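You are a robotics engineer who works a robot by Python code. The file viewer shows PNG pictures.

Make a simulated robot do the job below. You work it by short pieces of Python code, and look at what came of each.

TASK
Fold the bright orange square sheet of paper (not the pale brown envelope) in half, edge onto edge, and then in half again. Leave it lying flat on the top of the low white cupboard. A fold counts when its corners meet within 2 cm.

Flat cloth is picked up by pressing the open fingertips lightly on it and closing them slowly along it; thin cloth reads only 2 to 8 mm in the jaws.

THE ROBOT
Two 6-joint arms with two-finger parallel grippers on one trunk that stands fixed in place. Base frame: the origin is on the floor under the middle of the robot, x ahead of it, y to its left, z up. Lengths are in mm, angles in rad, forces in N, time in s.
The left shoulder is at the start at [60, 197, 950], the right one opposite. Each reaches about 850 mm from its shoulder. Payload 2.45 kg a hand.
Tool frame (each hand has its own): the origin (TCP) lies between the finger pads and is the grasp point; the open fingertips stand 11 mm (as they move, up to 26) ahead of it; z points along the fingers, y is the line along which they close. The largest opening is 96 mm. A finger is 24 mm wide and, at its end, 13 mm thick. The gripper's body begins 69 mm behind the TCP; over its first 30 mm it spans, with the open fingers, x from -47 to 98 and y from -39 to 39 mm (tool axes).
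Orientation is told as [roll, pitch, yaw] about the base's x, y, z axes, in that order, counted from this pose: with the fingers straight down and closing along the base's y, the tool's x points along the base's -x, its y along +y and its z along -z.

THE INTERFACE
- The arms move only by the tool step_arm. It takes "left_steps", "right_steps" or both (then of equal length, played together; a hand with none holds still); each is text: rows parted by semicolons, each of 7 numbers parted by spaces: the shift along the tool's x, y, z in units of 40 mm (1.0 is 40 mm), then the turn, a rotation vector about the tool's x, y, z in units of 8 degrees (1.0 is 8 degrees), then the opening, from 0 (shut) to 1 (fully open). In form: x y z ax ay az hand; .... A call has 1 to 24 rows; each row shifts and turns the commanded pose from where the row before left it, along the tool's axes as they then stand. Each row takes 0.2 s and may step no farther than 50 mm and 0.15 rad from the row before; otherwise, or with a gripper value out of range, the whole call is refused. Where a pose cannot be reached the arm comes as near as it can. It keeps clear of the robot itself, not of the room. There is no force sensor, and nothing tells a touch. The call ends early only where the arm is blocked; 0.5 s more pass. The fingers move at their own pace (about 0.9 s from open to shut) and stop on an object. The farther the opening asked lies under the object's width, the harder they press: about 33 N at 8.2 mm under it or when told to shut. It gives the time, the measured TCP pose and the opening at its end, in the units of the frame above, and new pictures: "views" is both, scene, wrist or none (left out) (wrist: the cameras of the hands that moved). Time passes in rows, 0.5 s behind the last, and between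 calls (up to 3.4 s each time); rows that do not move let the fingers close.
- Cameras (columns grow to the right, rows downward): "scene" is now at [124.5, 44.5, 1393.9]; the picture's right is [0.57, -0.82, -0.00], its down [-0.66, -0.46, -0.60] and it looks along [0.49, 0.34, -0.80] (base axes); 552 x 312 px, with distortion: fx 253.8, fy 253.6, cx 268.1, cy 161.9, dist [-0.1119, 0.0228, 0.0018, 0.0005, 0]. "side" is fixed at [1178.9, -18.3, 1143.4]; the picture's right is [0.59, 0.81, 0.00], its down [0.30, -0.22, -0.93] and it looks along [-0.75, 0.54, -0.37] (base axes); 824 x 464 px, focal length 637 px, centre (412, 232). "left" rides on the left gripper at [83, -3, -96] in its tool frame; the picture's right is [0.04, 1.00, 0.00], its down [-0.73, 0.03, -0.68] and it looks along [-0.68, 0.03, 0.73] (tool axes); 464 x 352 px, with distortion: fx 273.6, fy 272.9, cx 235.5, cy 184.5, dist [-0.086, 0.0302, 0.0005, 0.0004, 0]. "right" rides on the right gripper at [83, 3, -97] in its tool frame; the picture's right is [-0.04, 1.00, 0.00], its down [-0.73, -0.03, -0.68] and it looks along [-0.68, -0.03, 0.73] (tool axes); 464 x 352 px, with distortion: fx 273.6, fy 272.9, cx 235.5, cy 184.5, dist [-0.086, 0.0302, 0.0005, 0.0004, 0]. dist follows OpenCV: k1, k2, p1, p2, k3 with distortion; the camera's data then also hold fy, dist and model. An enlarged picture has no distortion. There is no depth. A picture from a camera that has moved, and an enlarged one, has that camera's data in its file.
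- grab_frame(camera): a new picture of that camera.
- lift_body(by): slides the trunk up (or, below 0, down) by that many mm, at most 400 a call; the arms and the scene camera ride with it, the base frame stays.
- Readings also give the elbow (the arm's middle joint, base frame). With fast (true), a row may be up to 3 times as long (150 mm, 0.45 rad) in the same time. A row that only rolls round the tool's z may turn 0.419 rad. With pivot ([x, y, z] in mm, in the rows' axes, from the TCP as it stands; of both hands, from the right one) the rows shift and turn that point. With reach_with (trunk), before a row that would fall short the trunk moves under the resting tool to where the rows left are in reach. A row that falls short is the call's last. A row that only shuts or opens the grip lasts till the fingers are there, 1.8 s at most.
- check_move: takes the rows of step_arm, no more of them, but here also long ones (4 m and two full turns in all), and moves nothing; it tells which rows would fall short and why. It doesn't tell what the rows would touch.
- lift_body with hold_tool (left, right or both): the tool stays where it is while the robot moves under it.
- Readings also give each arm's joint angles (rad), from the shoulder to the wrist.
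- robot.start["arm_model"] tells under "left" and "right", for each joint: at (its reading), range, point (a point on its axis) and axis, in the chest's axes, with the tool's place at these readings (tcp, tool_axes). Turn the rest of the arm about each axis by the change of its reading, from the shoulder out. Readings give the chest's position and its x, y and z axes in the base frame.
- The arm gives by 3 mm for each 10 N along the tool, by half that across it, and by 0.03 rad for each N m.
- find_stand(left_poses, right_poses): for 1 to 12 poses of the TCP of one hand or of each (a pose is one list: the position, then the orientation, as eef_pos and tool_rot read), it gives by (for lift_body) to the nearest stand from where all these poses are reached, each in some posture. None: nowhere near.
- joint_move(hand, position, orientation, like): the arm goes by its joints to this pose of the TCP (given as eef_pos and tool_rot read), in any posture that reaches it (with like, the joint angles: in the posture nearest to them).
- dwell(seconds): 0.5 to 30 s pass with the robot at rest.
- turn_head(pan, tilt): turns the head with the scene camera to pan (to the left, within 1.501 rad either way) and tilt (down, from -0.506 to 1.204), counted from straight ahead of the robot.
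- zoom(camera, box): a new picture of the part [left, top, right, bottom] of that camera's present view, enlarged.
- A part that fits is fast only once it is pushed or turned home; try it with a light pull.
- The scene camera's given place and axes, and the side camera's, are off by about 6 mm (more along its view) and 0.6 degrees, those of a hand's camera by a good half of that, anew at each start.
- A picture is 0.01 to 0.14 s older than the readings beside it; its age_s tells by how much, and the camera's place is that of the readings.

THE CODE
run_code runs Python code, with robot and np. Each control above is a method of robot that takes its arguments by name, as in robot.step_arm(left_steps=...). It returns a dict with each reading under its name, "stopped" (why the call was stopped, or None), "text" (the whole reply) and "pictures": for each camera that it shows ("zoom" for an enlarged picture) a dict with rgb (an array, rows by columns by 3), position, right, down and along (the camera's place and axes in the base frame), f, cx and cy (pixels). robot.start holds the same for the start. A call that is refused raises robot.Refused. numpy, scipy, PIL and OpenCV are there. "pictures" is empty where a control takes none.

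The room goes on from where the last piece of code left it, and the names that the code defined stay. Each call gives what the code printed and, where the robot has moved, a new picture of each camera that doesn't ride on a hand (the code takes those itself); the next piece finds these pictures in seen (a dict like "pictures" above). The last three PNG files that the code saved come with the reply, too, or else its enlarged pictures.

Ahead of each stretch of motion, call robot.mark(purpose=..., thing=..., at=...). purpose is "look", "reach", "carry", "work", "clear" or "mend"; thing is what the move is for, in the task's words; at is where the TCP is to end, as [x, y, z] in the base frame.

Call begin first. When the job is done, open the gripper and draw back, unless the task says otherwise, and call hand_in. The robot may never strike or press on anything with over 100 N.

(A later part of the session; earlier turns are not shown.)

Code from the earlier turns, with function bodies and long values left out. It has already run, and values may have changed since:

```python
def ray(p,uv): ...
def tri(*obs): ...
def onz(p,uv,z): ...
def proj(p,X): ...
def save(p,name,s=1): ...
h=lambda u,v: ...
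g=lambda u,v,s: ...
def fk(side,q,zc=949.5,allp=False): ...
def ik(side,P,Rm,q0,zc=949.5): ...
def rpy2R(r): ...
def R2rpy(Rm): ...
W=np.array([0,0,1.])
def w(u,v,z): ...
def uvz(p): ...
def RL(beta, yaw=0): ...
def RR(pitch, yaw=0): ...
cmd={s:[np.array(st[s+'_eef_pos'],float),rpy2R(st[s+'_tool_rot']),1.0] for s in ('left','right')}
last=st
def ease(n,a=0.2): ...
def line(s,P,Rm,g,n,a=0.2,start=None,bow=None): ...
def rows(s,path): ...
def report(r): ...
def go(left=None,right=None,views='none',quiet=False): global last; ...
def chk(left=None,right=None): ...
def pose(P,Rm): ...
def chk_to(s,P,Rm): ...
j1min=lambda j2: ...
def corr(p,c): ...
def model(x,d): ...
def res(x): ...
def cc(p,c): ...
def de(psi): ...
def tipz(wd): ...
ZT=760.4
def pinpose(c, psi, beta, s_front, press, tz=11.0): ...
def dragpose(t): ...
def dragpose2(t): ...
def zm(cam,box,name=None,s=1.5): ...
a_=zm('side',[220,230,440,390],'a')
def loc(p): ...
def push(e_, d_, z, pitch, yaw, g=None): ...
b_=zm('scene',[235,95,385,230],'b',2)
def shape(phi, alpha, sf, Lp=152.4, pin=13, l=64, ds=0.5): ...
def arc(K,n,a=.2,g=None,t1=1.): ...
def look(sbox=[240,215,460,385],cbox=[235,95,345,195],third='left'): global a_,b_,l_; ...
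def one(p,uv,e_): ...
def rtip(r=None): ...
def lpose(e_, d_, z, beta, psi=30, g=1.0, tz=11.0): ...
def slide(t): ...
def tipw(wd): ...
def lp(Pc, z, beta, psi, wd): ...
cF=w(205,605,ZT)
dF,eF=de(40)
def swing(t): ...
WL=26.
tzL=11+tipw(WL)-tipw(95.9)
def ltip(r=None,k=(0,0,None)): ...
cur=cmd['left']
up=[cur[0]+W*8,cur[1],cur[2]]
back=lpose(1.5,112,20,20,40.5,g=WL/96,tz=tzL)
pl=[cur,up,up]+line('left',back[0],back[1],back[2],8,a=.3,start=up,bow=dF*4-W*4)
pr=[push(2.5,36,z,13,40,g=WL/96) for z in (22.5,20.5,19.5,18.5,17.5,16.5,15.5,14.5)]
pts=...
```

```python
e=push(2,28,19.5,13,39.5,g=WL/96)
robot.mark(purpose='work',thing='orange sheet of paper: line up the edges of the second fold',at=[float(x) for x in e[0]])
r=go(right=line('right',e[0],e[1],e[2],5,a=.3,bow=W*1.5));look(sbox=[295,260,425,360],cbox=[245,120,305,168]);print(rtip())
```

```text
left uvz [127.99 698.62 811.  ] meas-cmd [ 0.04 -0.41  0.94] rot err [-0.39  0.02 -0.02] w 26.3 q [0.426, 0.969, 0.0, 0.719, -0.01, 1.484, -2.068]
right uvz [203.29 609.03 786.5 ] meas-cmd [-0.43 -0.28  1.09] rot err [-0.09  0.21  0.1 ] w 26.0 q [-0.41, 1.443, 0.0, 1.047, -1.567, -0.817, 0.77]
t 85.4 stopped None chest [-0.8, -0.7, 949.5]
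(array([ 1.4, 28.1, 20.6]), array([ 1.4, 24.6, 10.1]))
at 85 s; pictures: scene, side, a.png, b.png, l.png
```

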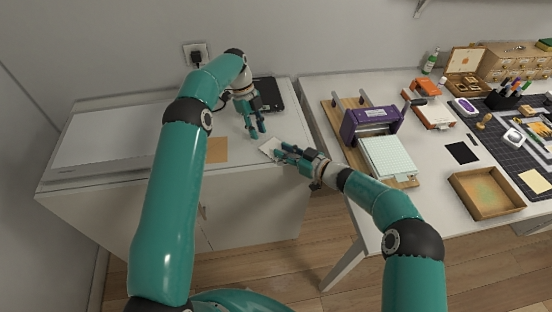

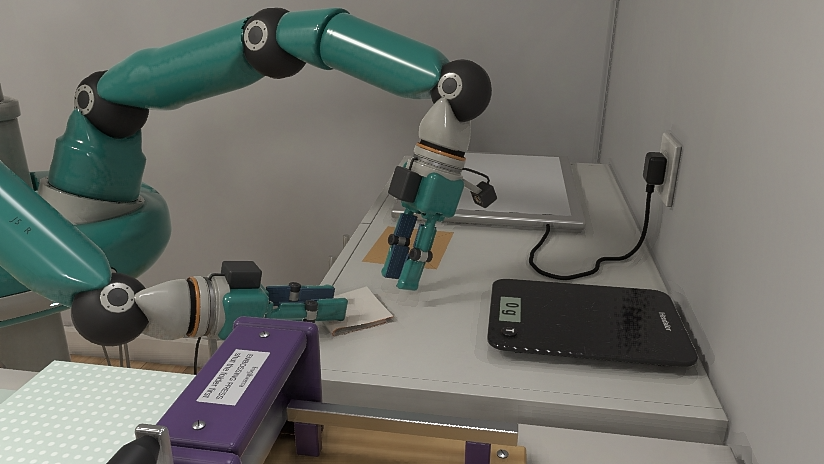

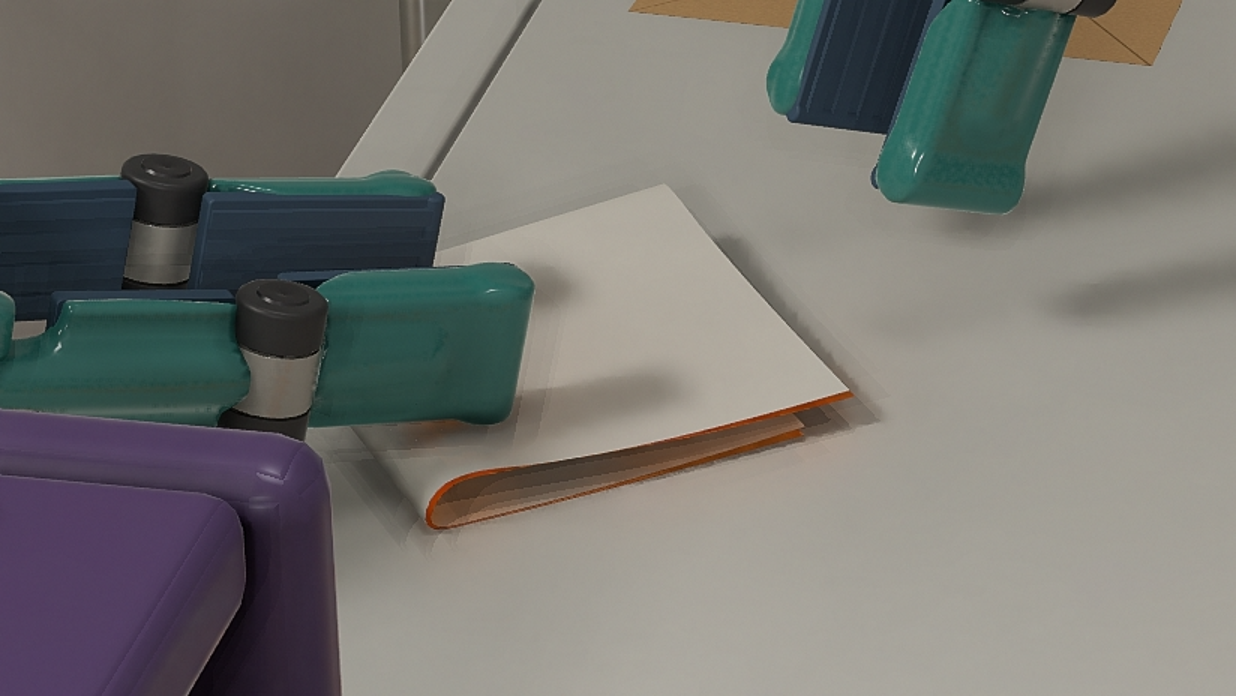

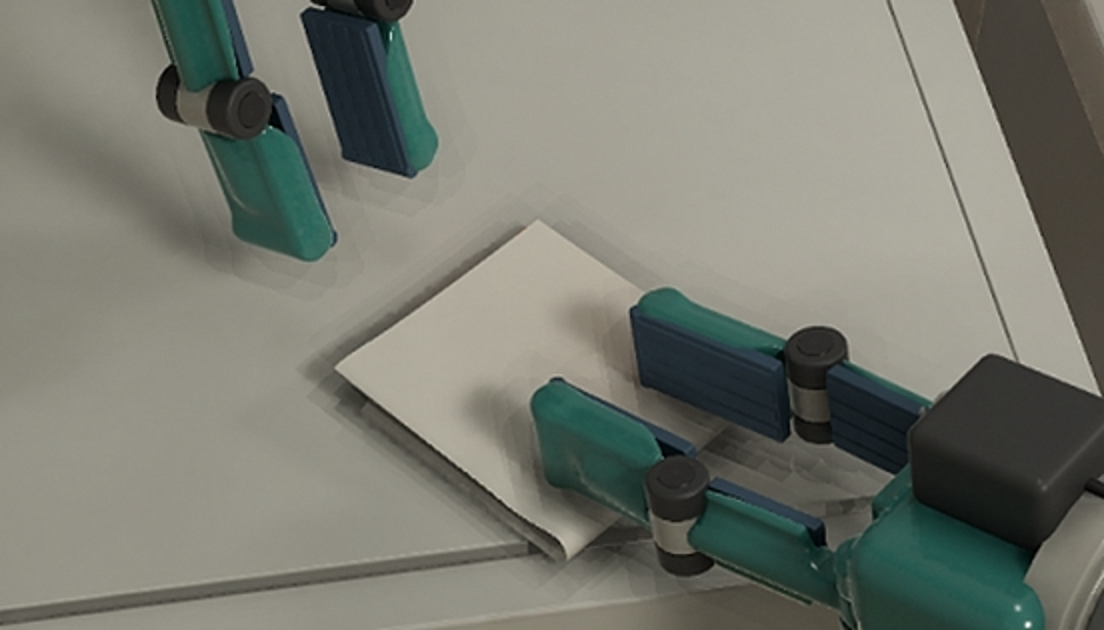

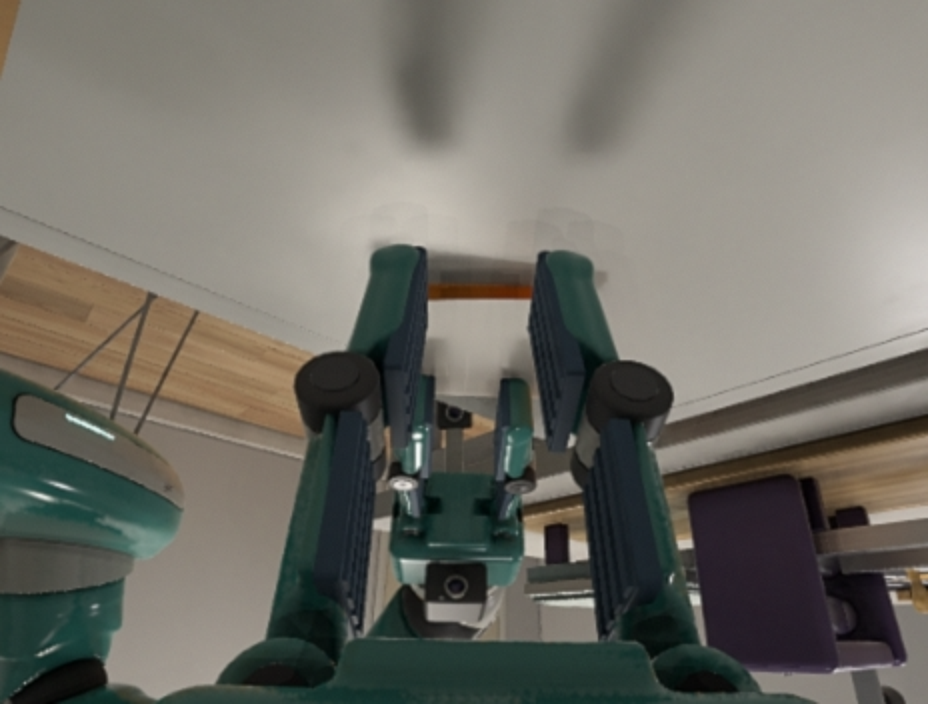

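```python
e=push(2,33,36,13,40,g=WL/96)
robot.mark(purpose='mend',thing='second fold of the orange sheet: let the flap rise to line it up',at=[float(x) for x in e[0]])
r=go(right=line('right',e[0],e[1],e[2],7,a=.25));look(sbox=[290,245,430,360],cbox=[245,115,305,168]);print(rtip())
```

```text
left uvz [127.92 698.69 811.  ] meas-cmd [-0.03 -0.34  0.94] rot err [-0.39  0.02 -0.02] w 26.3 q [0.426, 0.969, 0.0, 0.719, -0.01, 1.484, -2.068]
right uvz [199.47 613.13 803.3 ] meas-cmd [-1.19 -0.15  1.39] rot err [-0.09  0.29  0.05] w 26.0 q [-0.428, 1.419, 0.0, 1.04, -1.593, -0.812, 0.82]
t 87.3 stopped None chest [-0.8, -0.7, 949.5]
(array([ 0.9, 33.7, 37.4]), array([ 0.9, 30.2, 26.9]))
at 87 s; pictures: scene, side, a.png, b.png, l.png
```

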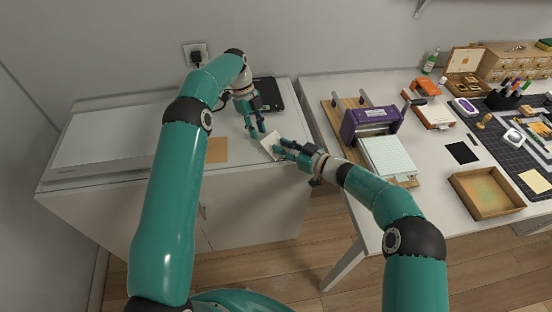

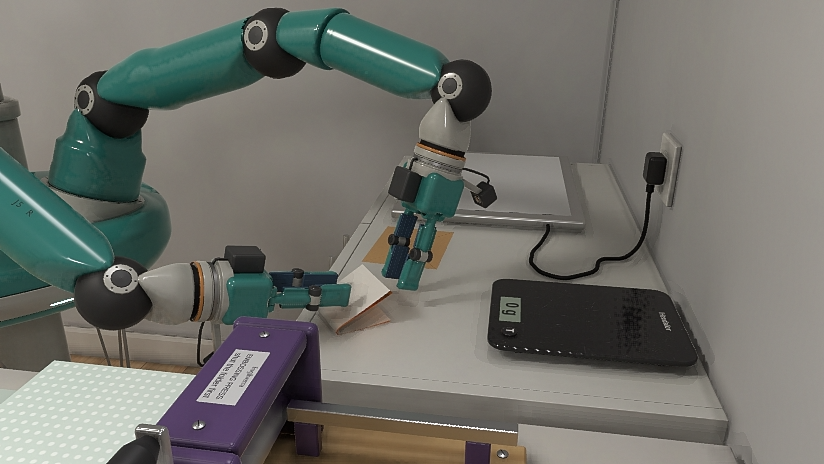

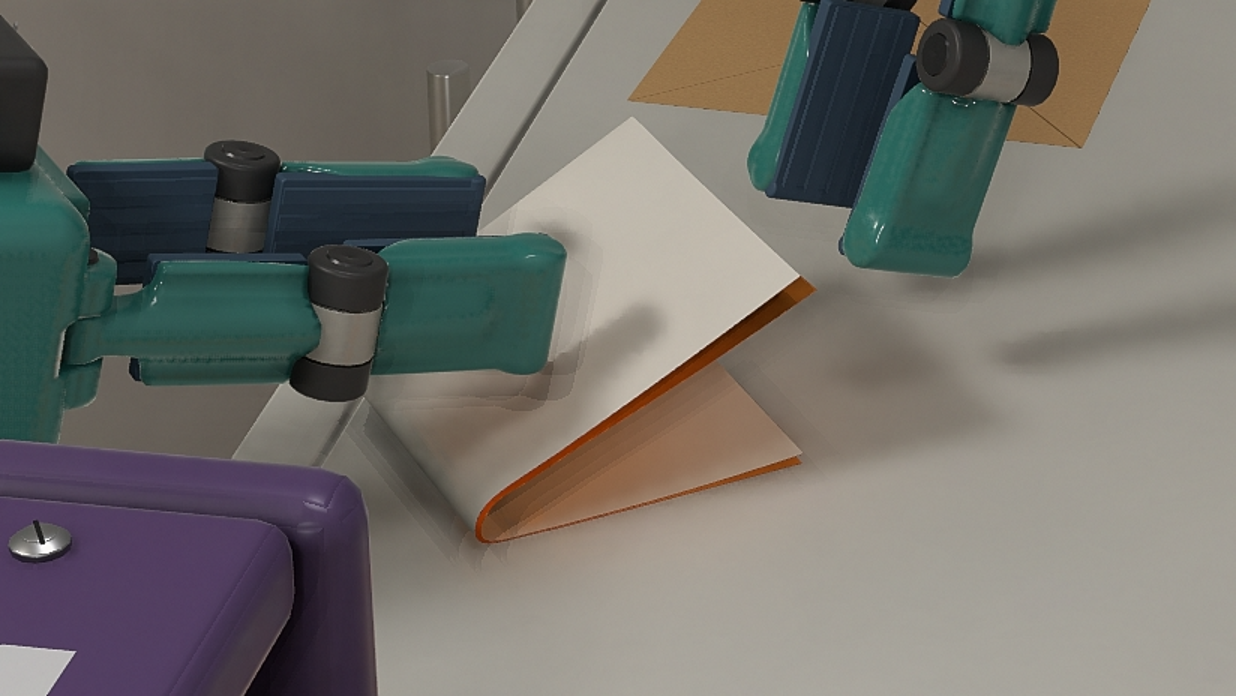

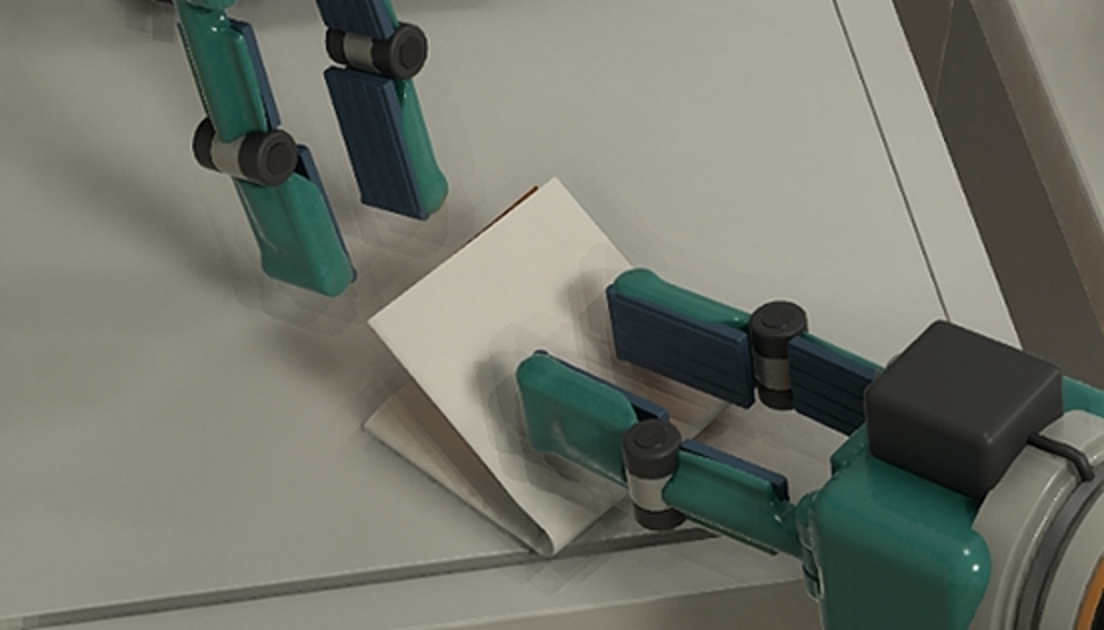

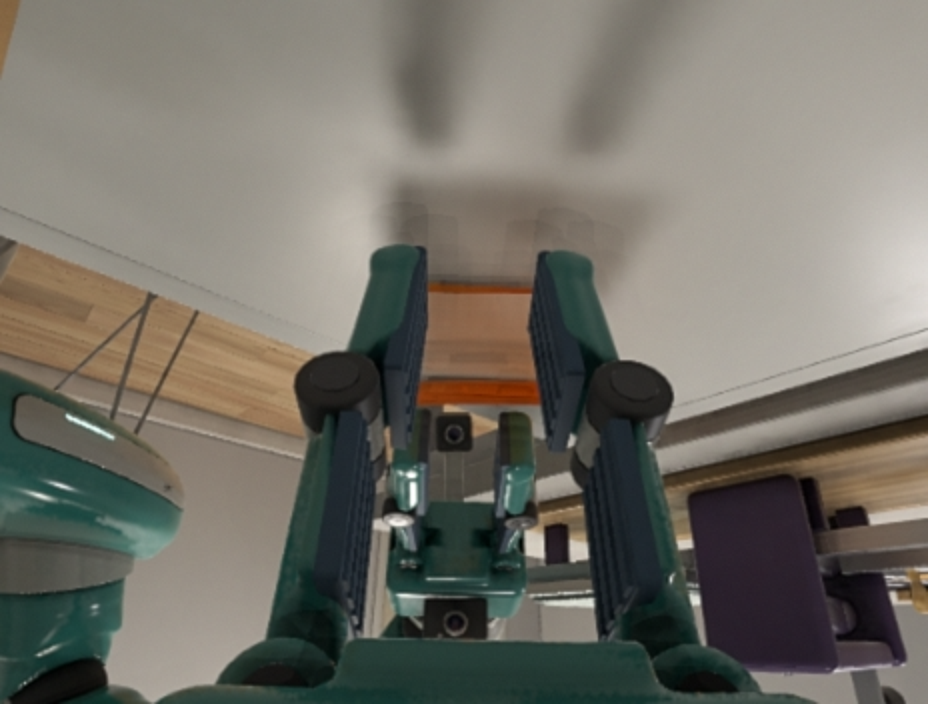

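```python
for nm,o in [('top L',[(a_,g(632,116,1.5)),(b_,h(368,323))]),('top R',[(a_,g(801,277,1.5)),(b_,h(556,177))])]:
    t_=tri(*o);print(nm,loc(t_[0]),t_[1])
print('inner R',one(a_,g(817,289,1.5),42))
print('bot R',loc(onz(a_,g(802,462,1.5),ZT+1.0)),'bot L',loc(onz(b_,h(364,427),ZT+3)),'hinge L',loc(onz(b_,h(553,555),ZT+3)),'bot mid',loc(onz(l_,h(480,285),ZT+1.2)))
pts=np.array([one(a_,g(u_,v_,1.5),41.5) for u_,v_ in [(802,462),(650,502),(510,538),(485,543),(476,532),(481,511),(500,490),(580,436),(700,350),(801,277)]]);print(pts,np.cumsum(np.linalg.norm(np.diff(pts,axis=0),axis=1)))
```

```text
top L [-34.1  78.8  45.9] [0.5, 0.5]
top R [42.1 76.9 42.3] [0.3, 0.3]
inner R [42.  80.7 38.9]
bot R [40.9 77.7  1. ] bot L [-35.3  79.9   3. ] hinge L [-36.   12.7   3. ] bot mid [ 2.3 80.4  1.2]
[[41.5 77.4  1.4]
 [41.5 43.8  2.2]
 [41.5 14.1  3.1]
 [41.5  9.   3.5]
 [41.5  7.2  6.4]
 [41.5  8.4 10.6]
 [41.5 12.5 13.9]
 [41.5 29.4 20.7]
 [41.5 55.2 32.1]
 [41.5 77.4 42.1]] [ 33.61  63.32  68.44  71.85  76.22  81.48  99.7  127.91 152.25]
at 87 s; pictures: none, as the robot has not moved
```

```python
Pc=cF+3.5*eF+72.5*dF
h1=lp(Pc,4,42,39.5,WL);h2=lp(Pc,-2.8,42,39.5,WL)
pl=line('left',h1[0],h1[1],h1[2],9,a=.3,bow=-W*2)+line('left',h2[0],h2[1],h2[2],3,a=.3,start=h1)
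q=last['left_joint angles']
for p_ in pl[::2]+pl[-1:]:
    q,er=ik('left',p_[0],p_[1],q);print(round(q[3],2),round(er,1),loc(p_[0]+p_[1]@[12,0,tzL]))
chk(pl)
robot.mark(purpose='mend',thing='bottom layer of the folded orange sheet: pin it again',at=[float(x) for x in h2[0]])
r=go(pl);look(sbox=[290,245,430,360],cbox=[245,115,305,168]);print(ltip())
```

```text
0.72 0.0 [  1.5 121.8  18.5]
0.65 0.0 [  2.  109.9  13. ]
0.55 0.0 [ 2.6 93.9  7.4]
0.4 0.0 [ 3.3 78.6  3.8]
0.29 0.0 [ 3.5 72.7  3. ]
0.29 0.0 [ 3.5 72.7 -2. ]
0.29 0.0 [ 3.5 72.7 -3.8]
every row is in reach
left uvz [156.55 669.21 787.3 ] meas-cmd [ 1.82 -1.27  1.93] rot err [ 0.03 -0.03  0.08] w 26.3 q [0.501, 1.211, 0.0, 0.387, 0.309, 1.78, -2.126]
right uvz [200.04 612.28 804.4 ] meas-cmd [-0.62 -0.99  2.49] rot err [-0.14  0.18  0.06] w 26.0 q [-0.428, 1.419, 0.0, 1.038, -1.595, -0.812, 0.822]
t 90.0 stopped None chest [-1.0, -0.8, 949.6]
[array([ 4. , 52.7, 14.2]), array([ 4. , 61.6,  6.1]), array([ 4.1, 70.5, -1.9])]
at 90 s; pictures: scene, side, a.png, b.png, l.png
```

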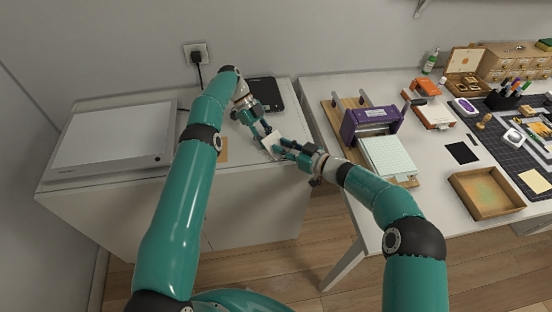

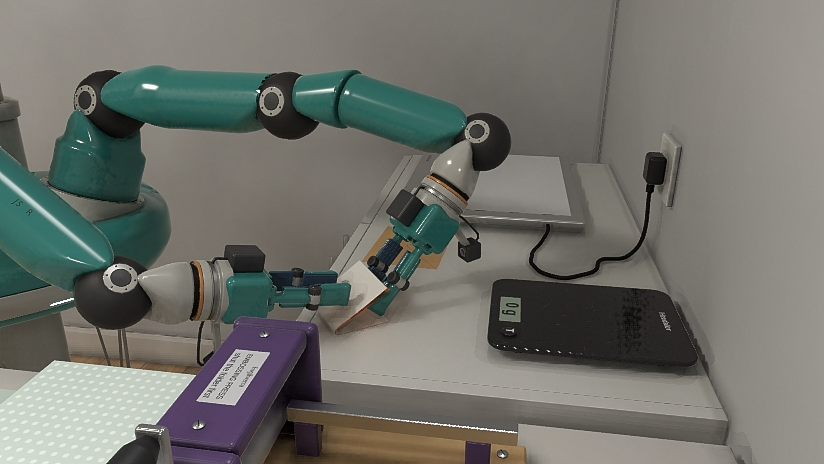

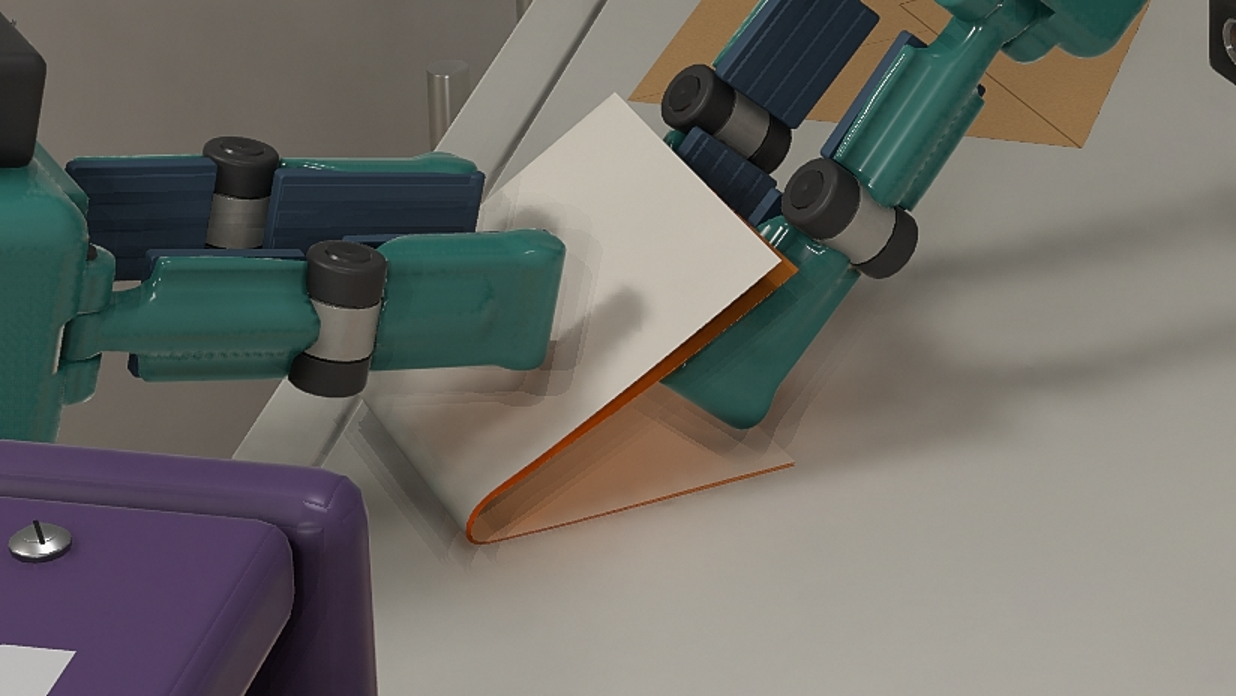

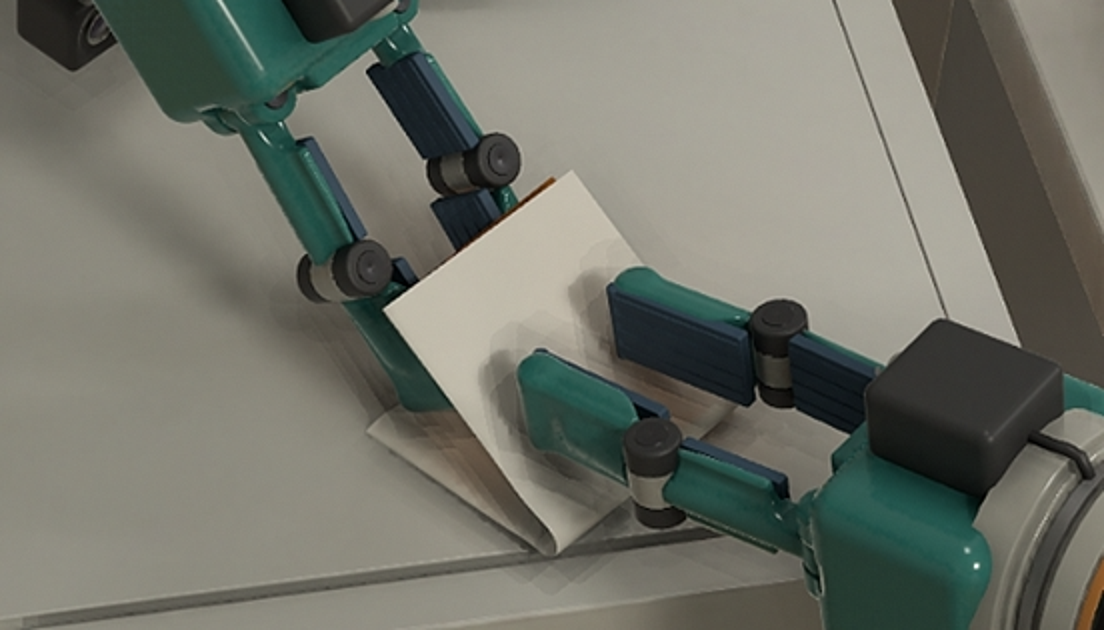

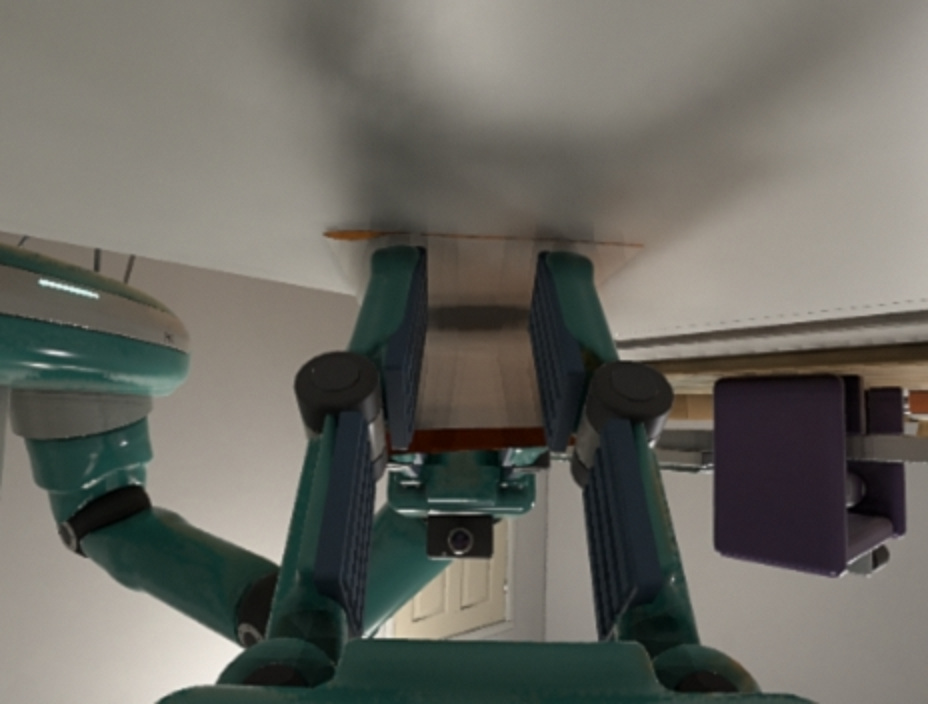

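```python
ts=ease(5,.3)
pl=[lp(Pc+dF*14*t,-3.6,42-6*t,39.5,WL) for t in ts]
e0=push(4,42,35,13,39.5,g=WL/96);e1=push(4,41,12.5,13,39.5,g=WL/96)
pr=line('right',e0[0],e0[1],e0[2],5,a=.3)+line('right',e1[0],e1[1],e1[2],7,a=.3,start=e0)
chk(pl+[pl[-1]]*7,pr)
robot.mark(purpose='work',thing='orange sheet of paper: press the second fold down',at=[float(x) for x in e1[0]])
r=go(pl,pr);look(sbox=[295,250,425,355],cbox=[245,115,305,168]);print(rtip(),ltip())
```

```text
every row is in reach
left uvz [148.07 677.55 788.8 ] meas-cmd [ 0.61 -1.57  3.33] rot err [-0.37 -0.42  0.06] w 26.3 q [0.487, 1.145, 0.0, 0.49, 0.225, 1.689, -2.136]
right uvz [195.37 620.91 781.9 ] meas-cmd [-1.52  0.35  3.49] rot err [0.01 0.27 0.16] w 26.0 q [-0.426, 1.492, 0.0, 0.962, -1.588, -0.808, 0.82]
t 92.6 stopped None chest [-1.5, -1.1, 949.6]
(array([ 3. , 42.3, 16.1]), array([ 2.9, 38.8,  5.6])) [array([ 2.8, 65.9, 13.1]), array([ 2.9, 75.5,  6. ]), array([ 3. , 85.2, -1.2])]
at 93 s; pictures: scene, side, a.png, b.png, l.png
```

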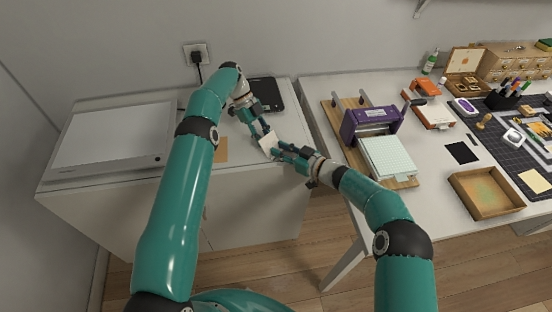

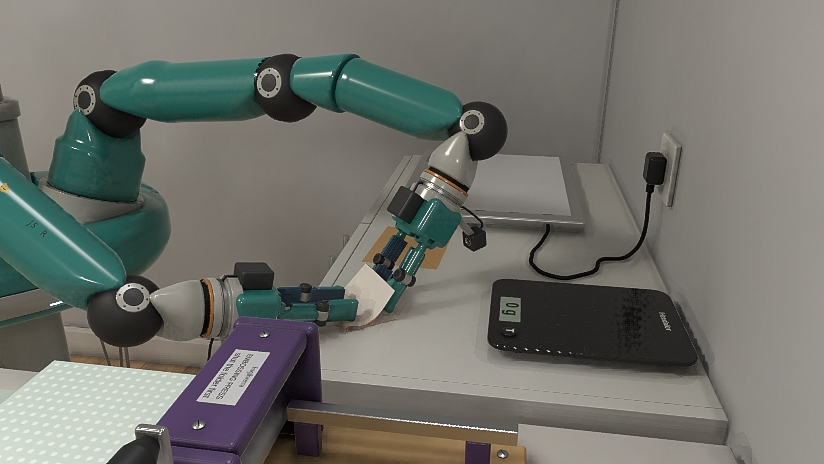

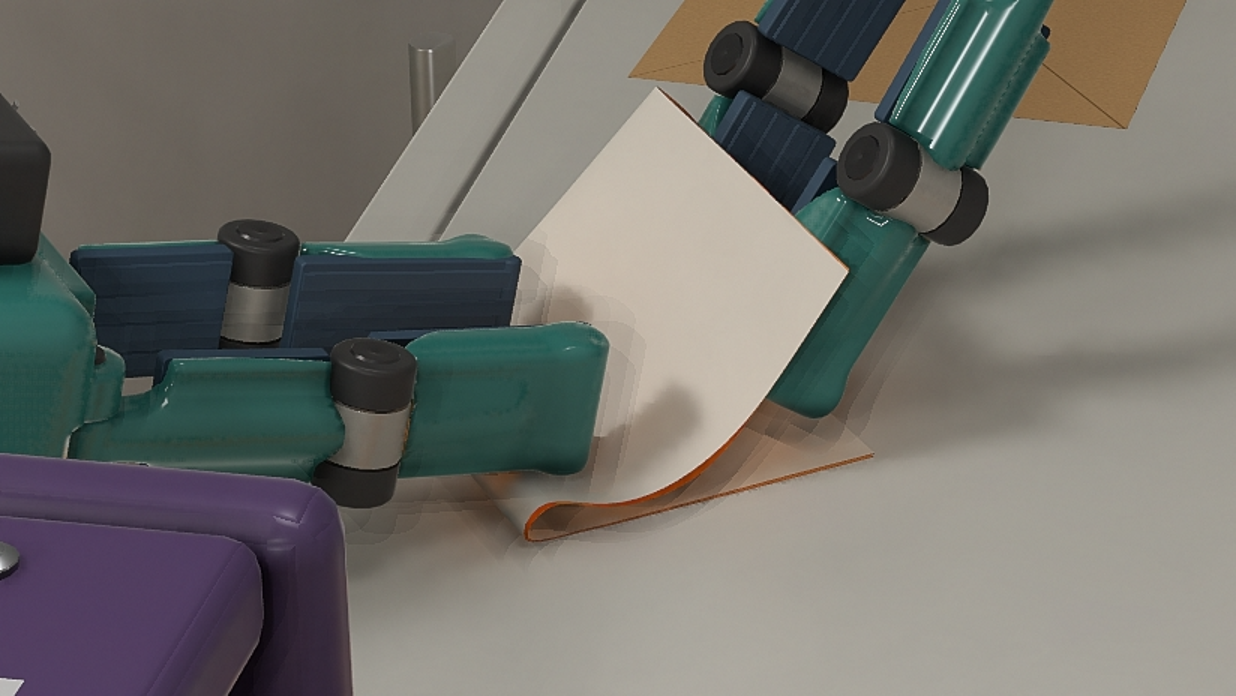

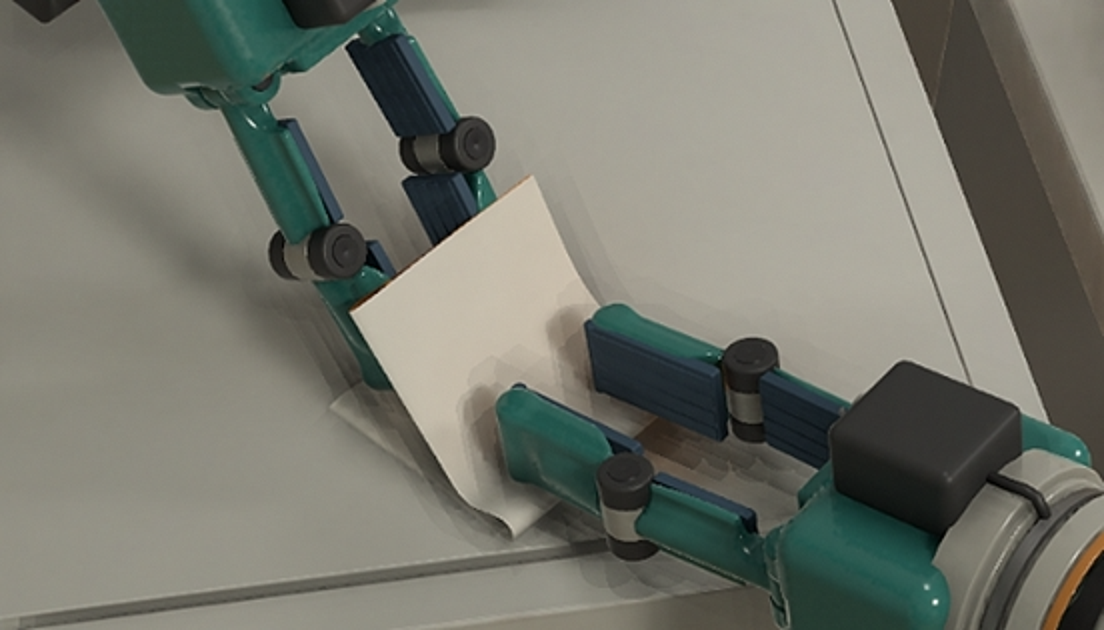

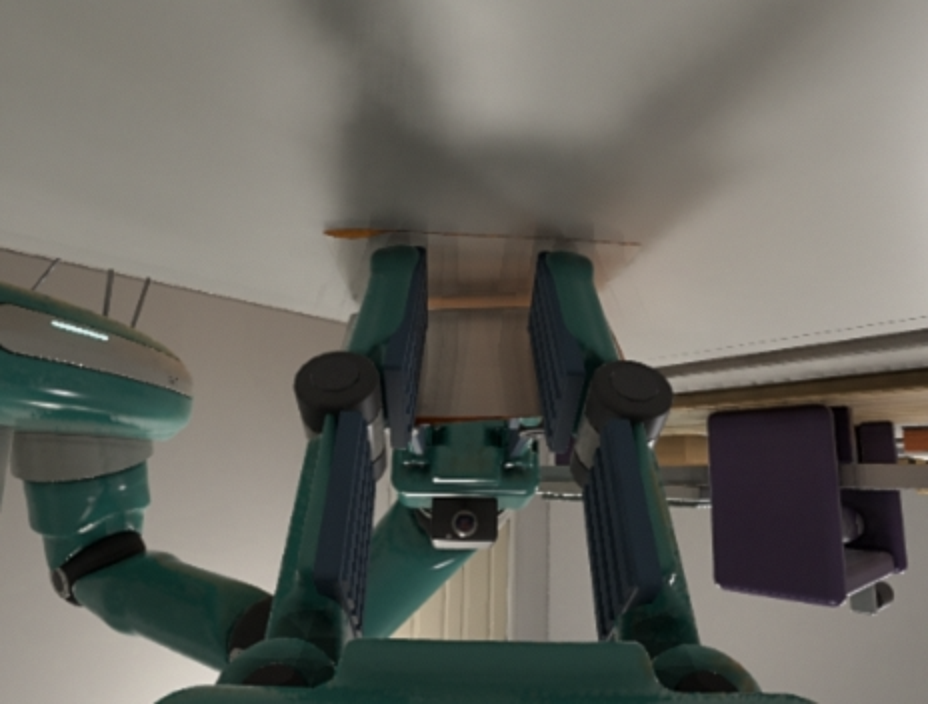

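```python
tl=tri((a_,g(656,87,1.5)),(b_,h(350,313)));tr=tri((a_,g(849,270,1.5)),(b_,h(533,176)));print(loc(tl[0]),tl[1],loc(tr[0]),tr[1])
print('bot R',loc(onz(a_,g(874,455,1.5),ZT+1.0)),'bot L',loc(onz(b_,h(330,408),ZT+2)),'hinge L',loc(onz(b_,h(513,537),ZT+3)))
pts=np.array([one(a_,g(u_,v_,1.5),41.3) for u_,v_ in [(874,455),(700,500),(560,536),(533,541),(524,533),(531,514),(552,503),(590,504),(630,501),(680,479),(730,439),(790,365),(849,270)]]);print(np.c_[pts,np.r_[0,np.cumsum(np.linalg.norm(np.diff(pts,axis=0),axis=1))]])
```

```text
[-34.9  84.2  46.1] [0.2, 0.2] [40.5 83.8 39.7] [0.5, 0.5]
bot R [40.2 89.4  1. ] bot L [-35.8  92.1   2. ] hinge L [-38.4  24.5   3. ]
[[ 41.3   88.8    1.7    0.  ]
 [ 41.3   53.2    2.7   35.61]
 [ 41.3   25.8    3.5   63.03]
 [ 41.3   20.6    4.1   68.26]
 [ 41.3   19.     6.1   70.82]
 [ 41.3   20.4    9.5   74.5 ]
 [ 41.3   24.5   10.5   78.72]
 [ 41.3   31.7    8.2   86.28]
 [ 41.3   39.5    6.5   94.26]
 [ 41.3   49.4    8.1  104.29]
 [ 41.3   59.4   13.3  115.56]
 [ 41.3   71.7   24.7  132.33]
 [ 41.3   83.8   40.5  152.23]]
at 93 s; pictures: none, as the robot has not moved
```

```python
e1=push(4,40,8,13,39.7,g=WL/96);e2=push(4,30.5,8,13,41,g=WL/96)
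pr=line('right',e1[0],e1[1],e1[2],3,a=.3)+line('right',e2[0],e2[1],e2[2],7,a=.3,start=e1)
robot.mark(purpose='work',thing='orange sheet of paper: line up the edges of the second fold',at=[float(x) for x in e2[0]])
r=go(right=pr);look(sbox=[295,250,425,355],cbox=[245,115,305,168]);print(rtip(),ltip())
```

```text
left uvz [148.21 677.41 788.8 ] meas-cmd [ 0.76 -1.72  3.33] rot err [-0.41 -0.46  0.11] w 26.3 q [0.487, 1.145, 0.0, 0.49, 0.227, 1.689, -2.136]
right uvz [201.74 612.14 777.8 ] meas-cmd [-2.38 -0.78  3.89] rot err [ 0.48  0.24 -0.16] w 26.0 q [-0.405, 1.494, 0.0, 0.965, -1.613, -0.84, 0.812]
t 94.9 stopped None chest [-1.6, -1.0, 949.5]
(array([ 1.8, 31.5, 12.1]), array([ 1.8, 28.1,  1.6])) [array([ 2.9, 65.7, 13.1]), array([ 3. , 75.3,  6. ]), array([ 3. , 84.9, -1.2])]
at 95 s; pictures: scene, side, a.png, b.png, l.png
```

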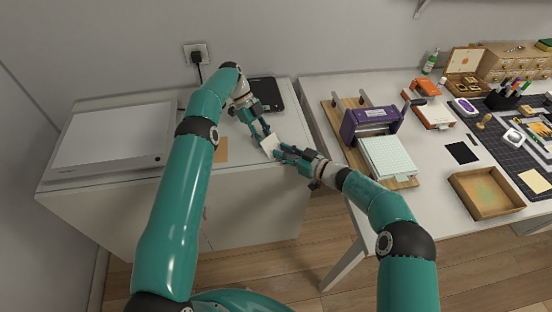

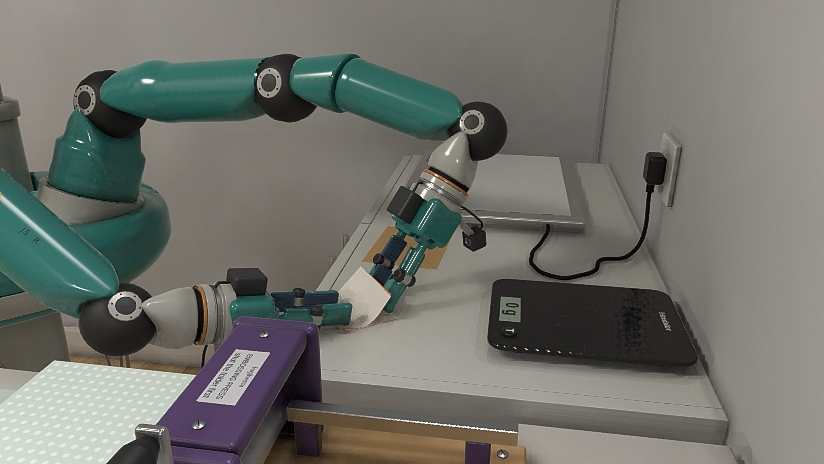

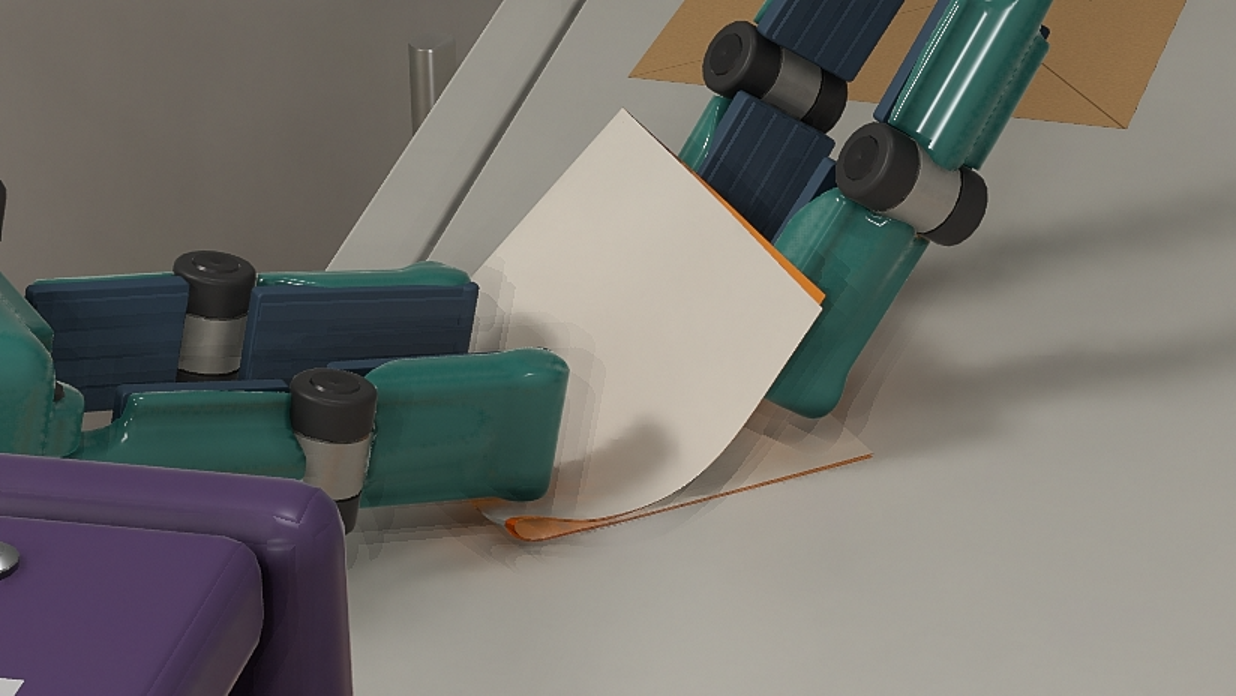

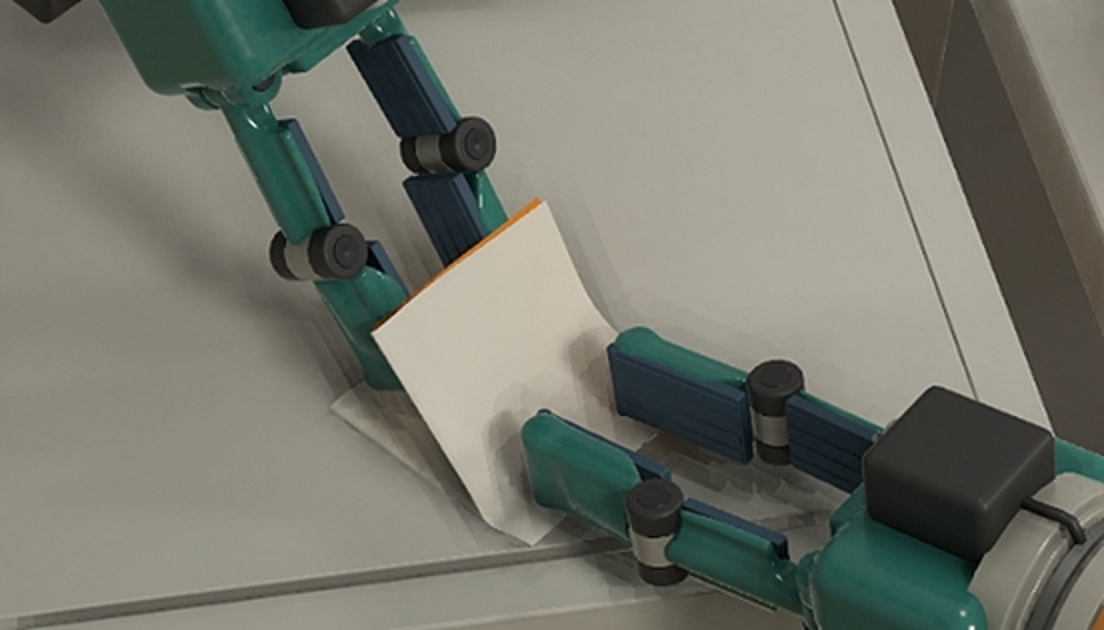

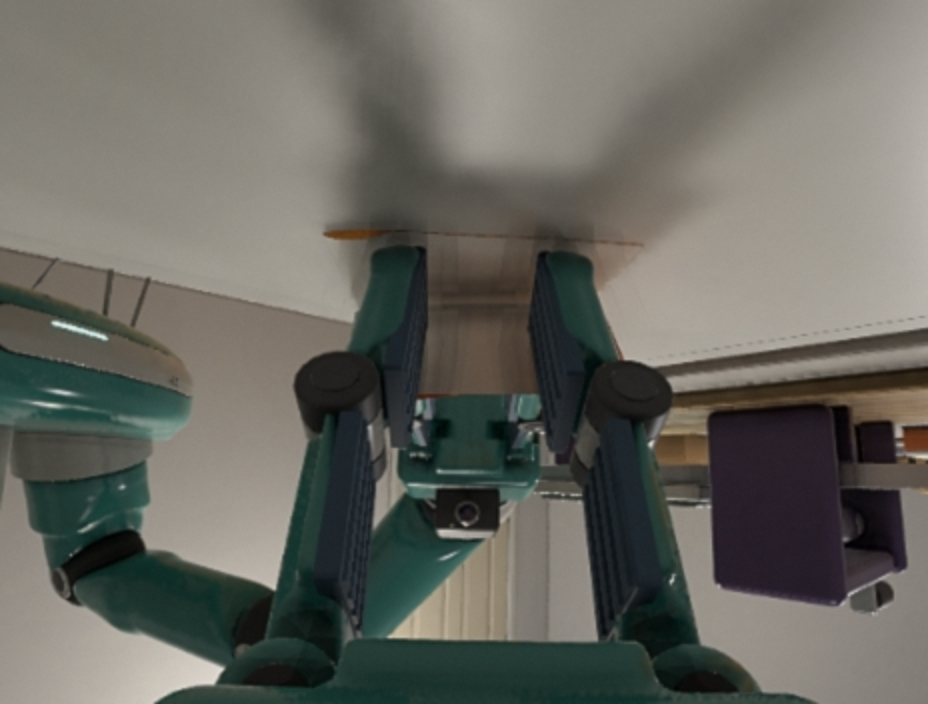

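```python
cur=cmd['left'];up=[cur[0]+W*7,cur[1],cur[2]]
back=lpose(2.5,114,20,18,40,g=WL/96,tz=tzL)
pl=[up,up]+line('left',back[0],back[1],back[2],7,a=.3,start=up,bow=dF*4-W*4)
robot.mark(purpose='clear',thing='orange sheet of paper: left fingers out from under the flap',at=[float(x) for x in back[0]])
r=go(pl);look(sbox=[295,260,425,360],cbox=[245,120,305,168]);print(rtip(),ltip())
```

```text
left uvz [128.98 699.19 811.  ] meas-cmd [ 0.89 -1.36  0.96] rot err [ 0.06  0.12 -0.01] w 26.3 q [0.414, 0.944, 0.0, 0.77, -0.045, 1.436, -2.059]
right uvz [202.02 613.27 778.3 ] meas-cmd [-2.1   0.35  4.39] rot err [ 0.38  0.18 -0.22] w 26.0 q [-0.403, 1.489, 0.0, 0.97, -1.614, -0.841, 0.812]
t 97.0 stopped None chest [-1.2, -0.9, 949.5]
(array([ 2.7, 32.2, 12.6]), array([ 2.8, 28.8,  2. ])) [array([  2.3, 101. ,  27.7]), array([  2.3, 112.4,  24. ]), array([  2.3, 123.9,  20.3])]
at 97 s; pictures: scene, side, a.png, b.png, l.png
```

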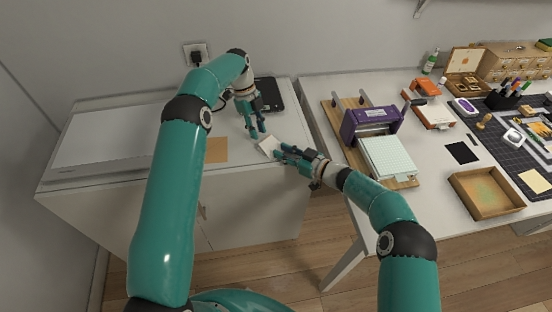

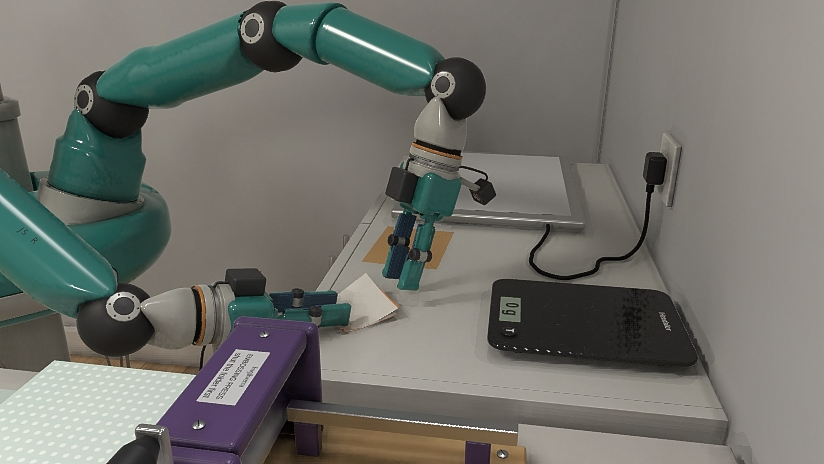

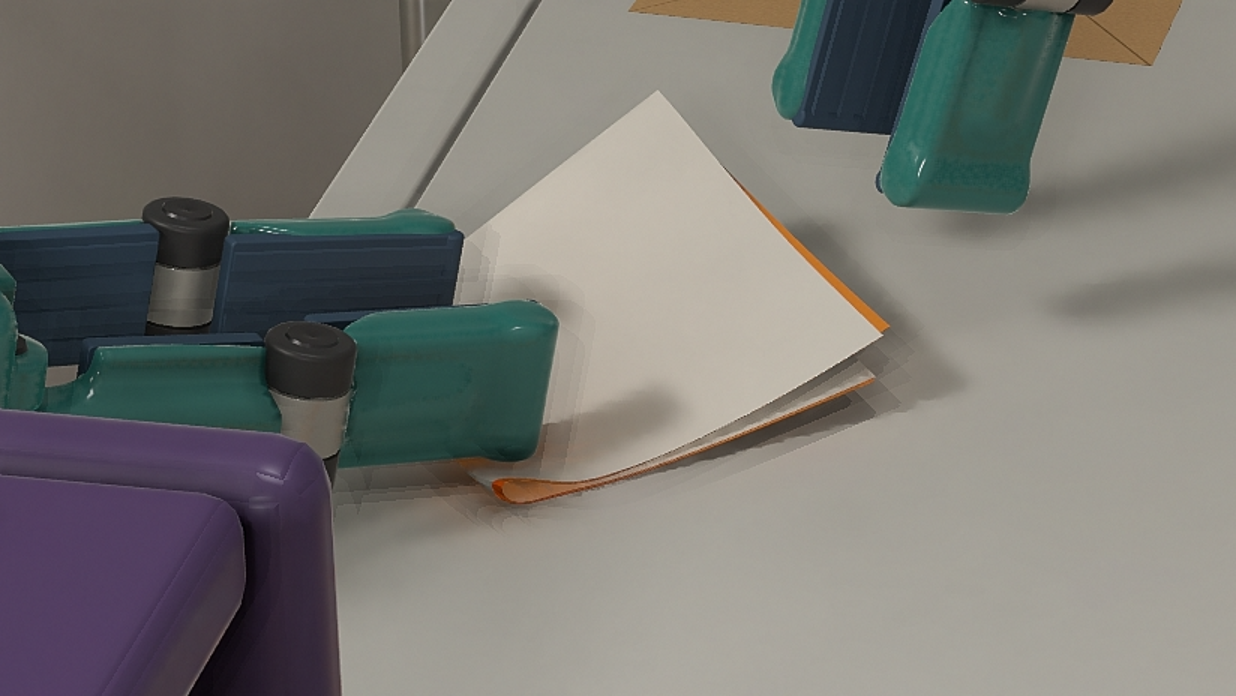

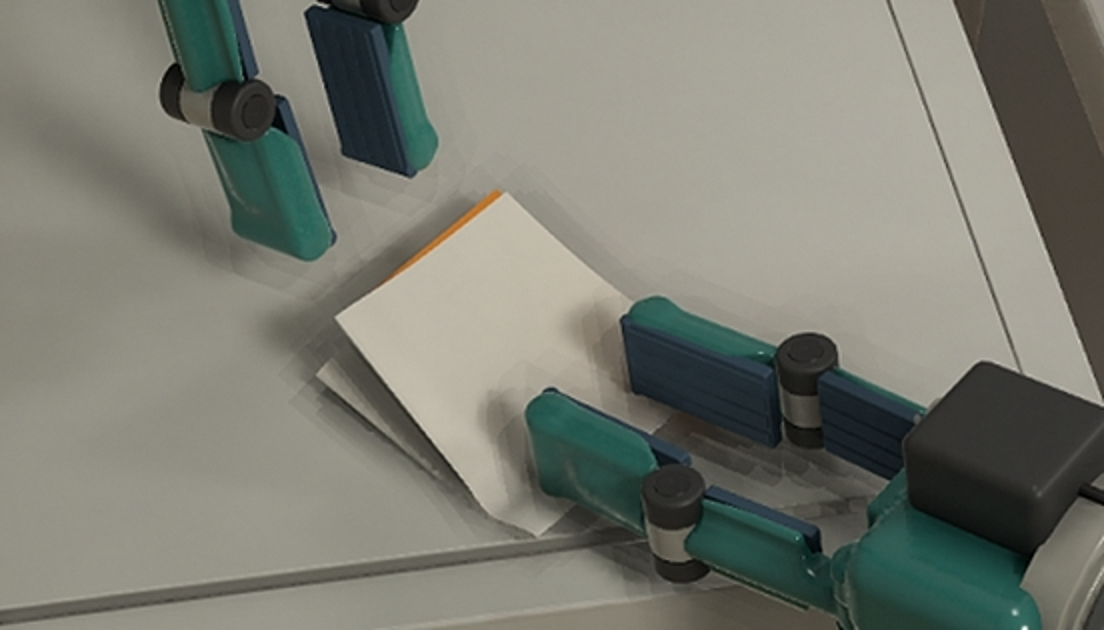

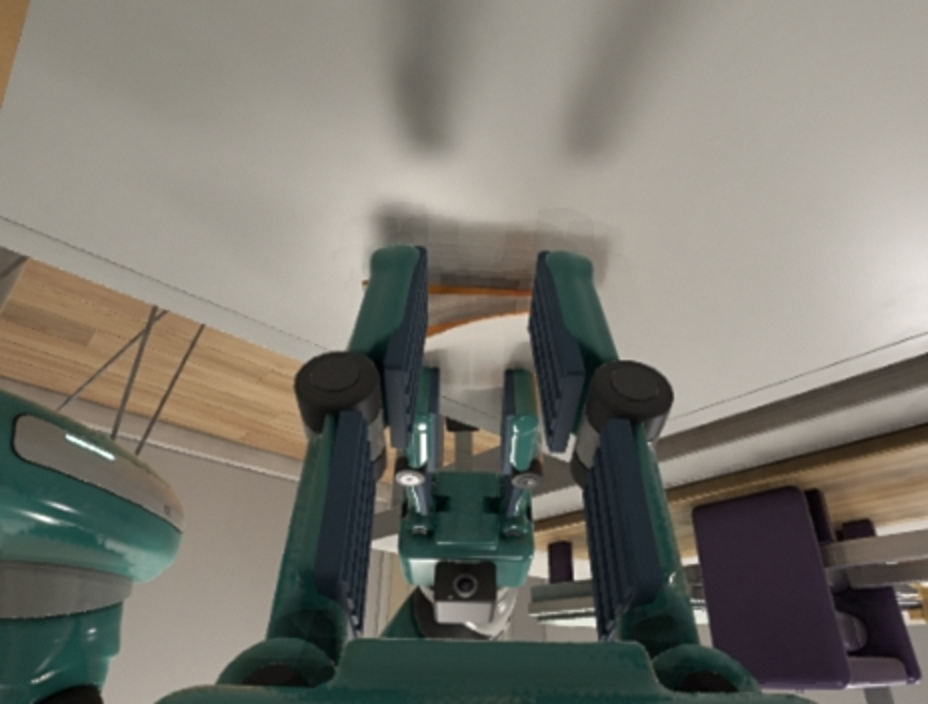

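```python
for nm,o in [('top L',[(a_,g(658,90,1.5)),(b_,h(334,317))]),('top R',[(a_,g(882,335,1.5)),(b_,h(506,193))]),('bot L',[(l_,h(362,284)),(b_,h(315,377))])]:
    t_=tri(*o);print(nm,loc(t_[0]),t_[1])
print('bot R',one(a_,g(876,379,1.5),41),'inner top R',one(a_,g(891,327,1.5),41),'apex R',one(a_,g(491,484,1.5),41),'apex L',loc(onz(b_,h(537,536),ZT+5)))
a2=zm('side',[325,300,405,345],'a2',1.5);b2=zm('scene',[250,130,290,165],'b2',2)
```

```text
top L [-34.4  83.7  32.7] [0.2, 0.2]
top R [38.1 89.4 14.1] [0.3, 0.3]
bot L [-33.8  89.8   5.9] [1.2, 1.2]
bot R [41.  86.8  7.8] inner top R [41.  89.8 17.1] apex R [41.  14.1  8.5] apex L [-37.3  16.9   5. ]
at 97 s; pictures: a2.png, b2.png
```

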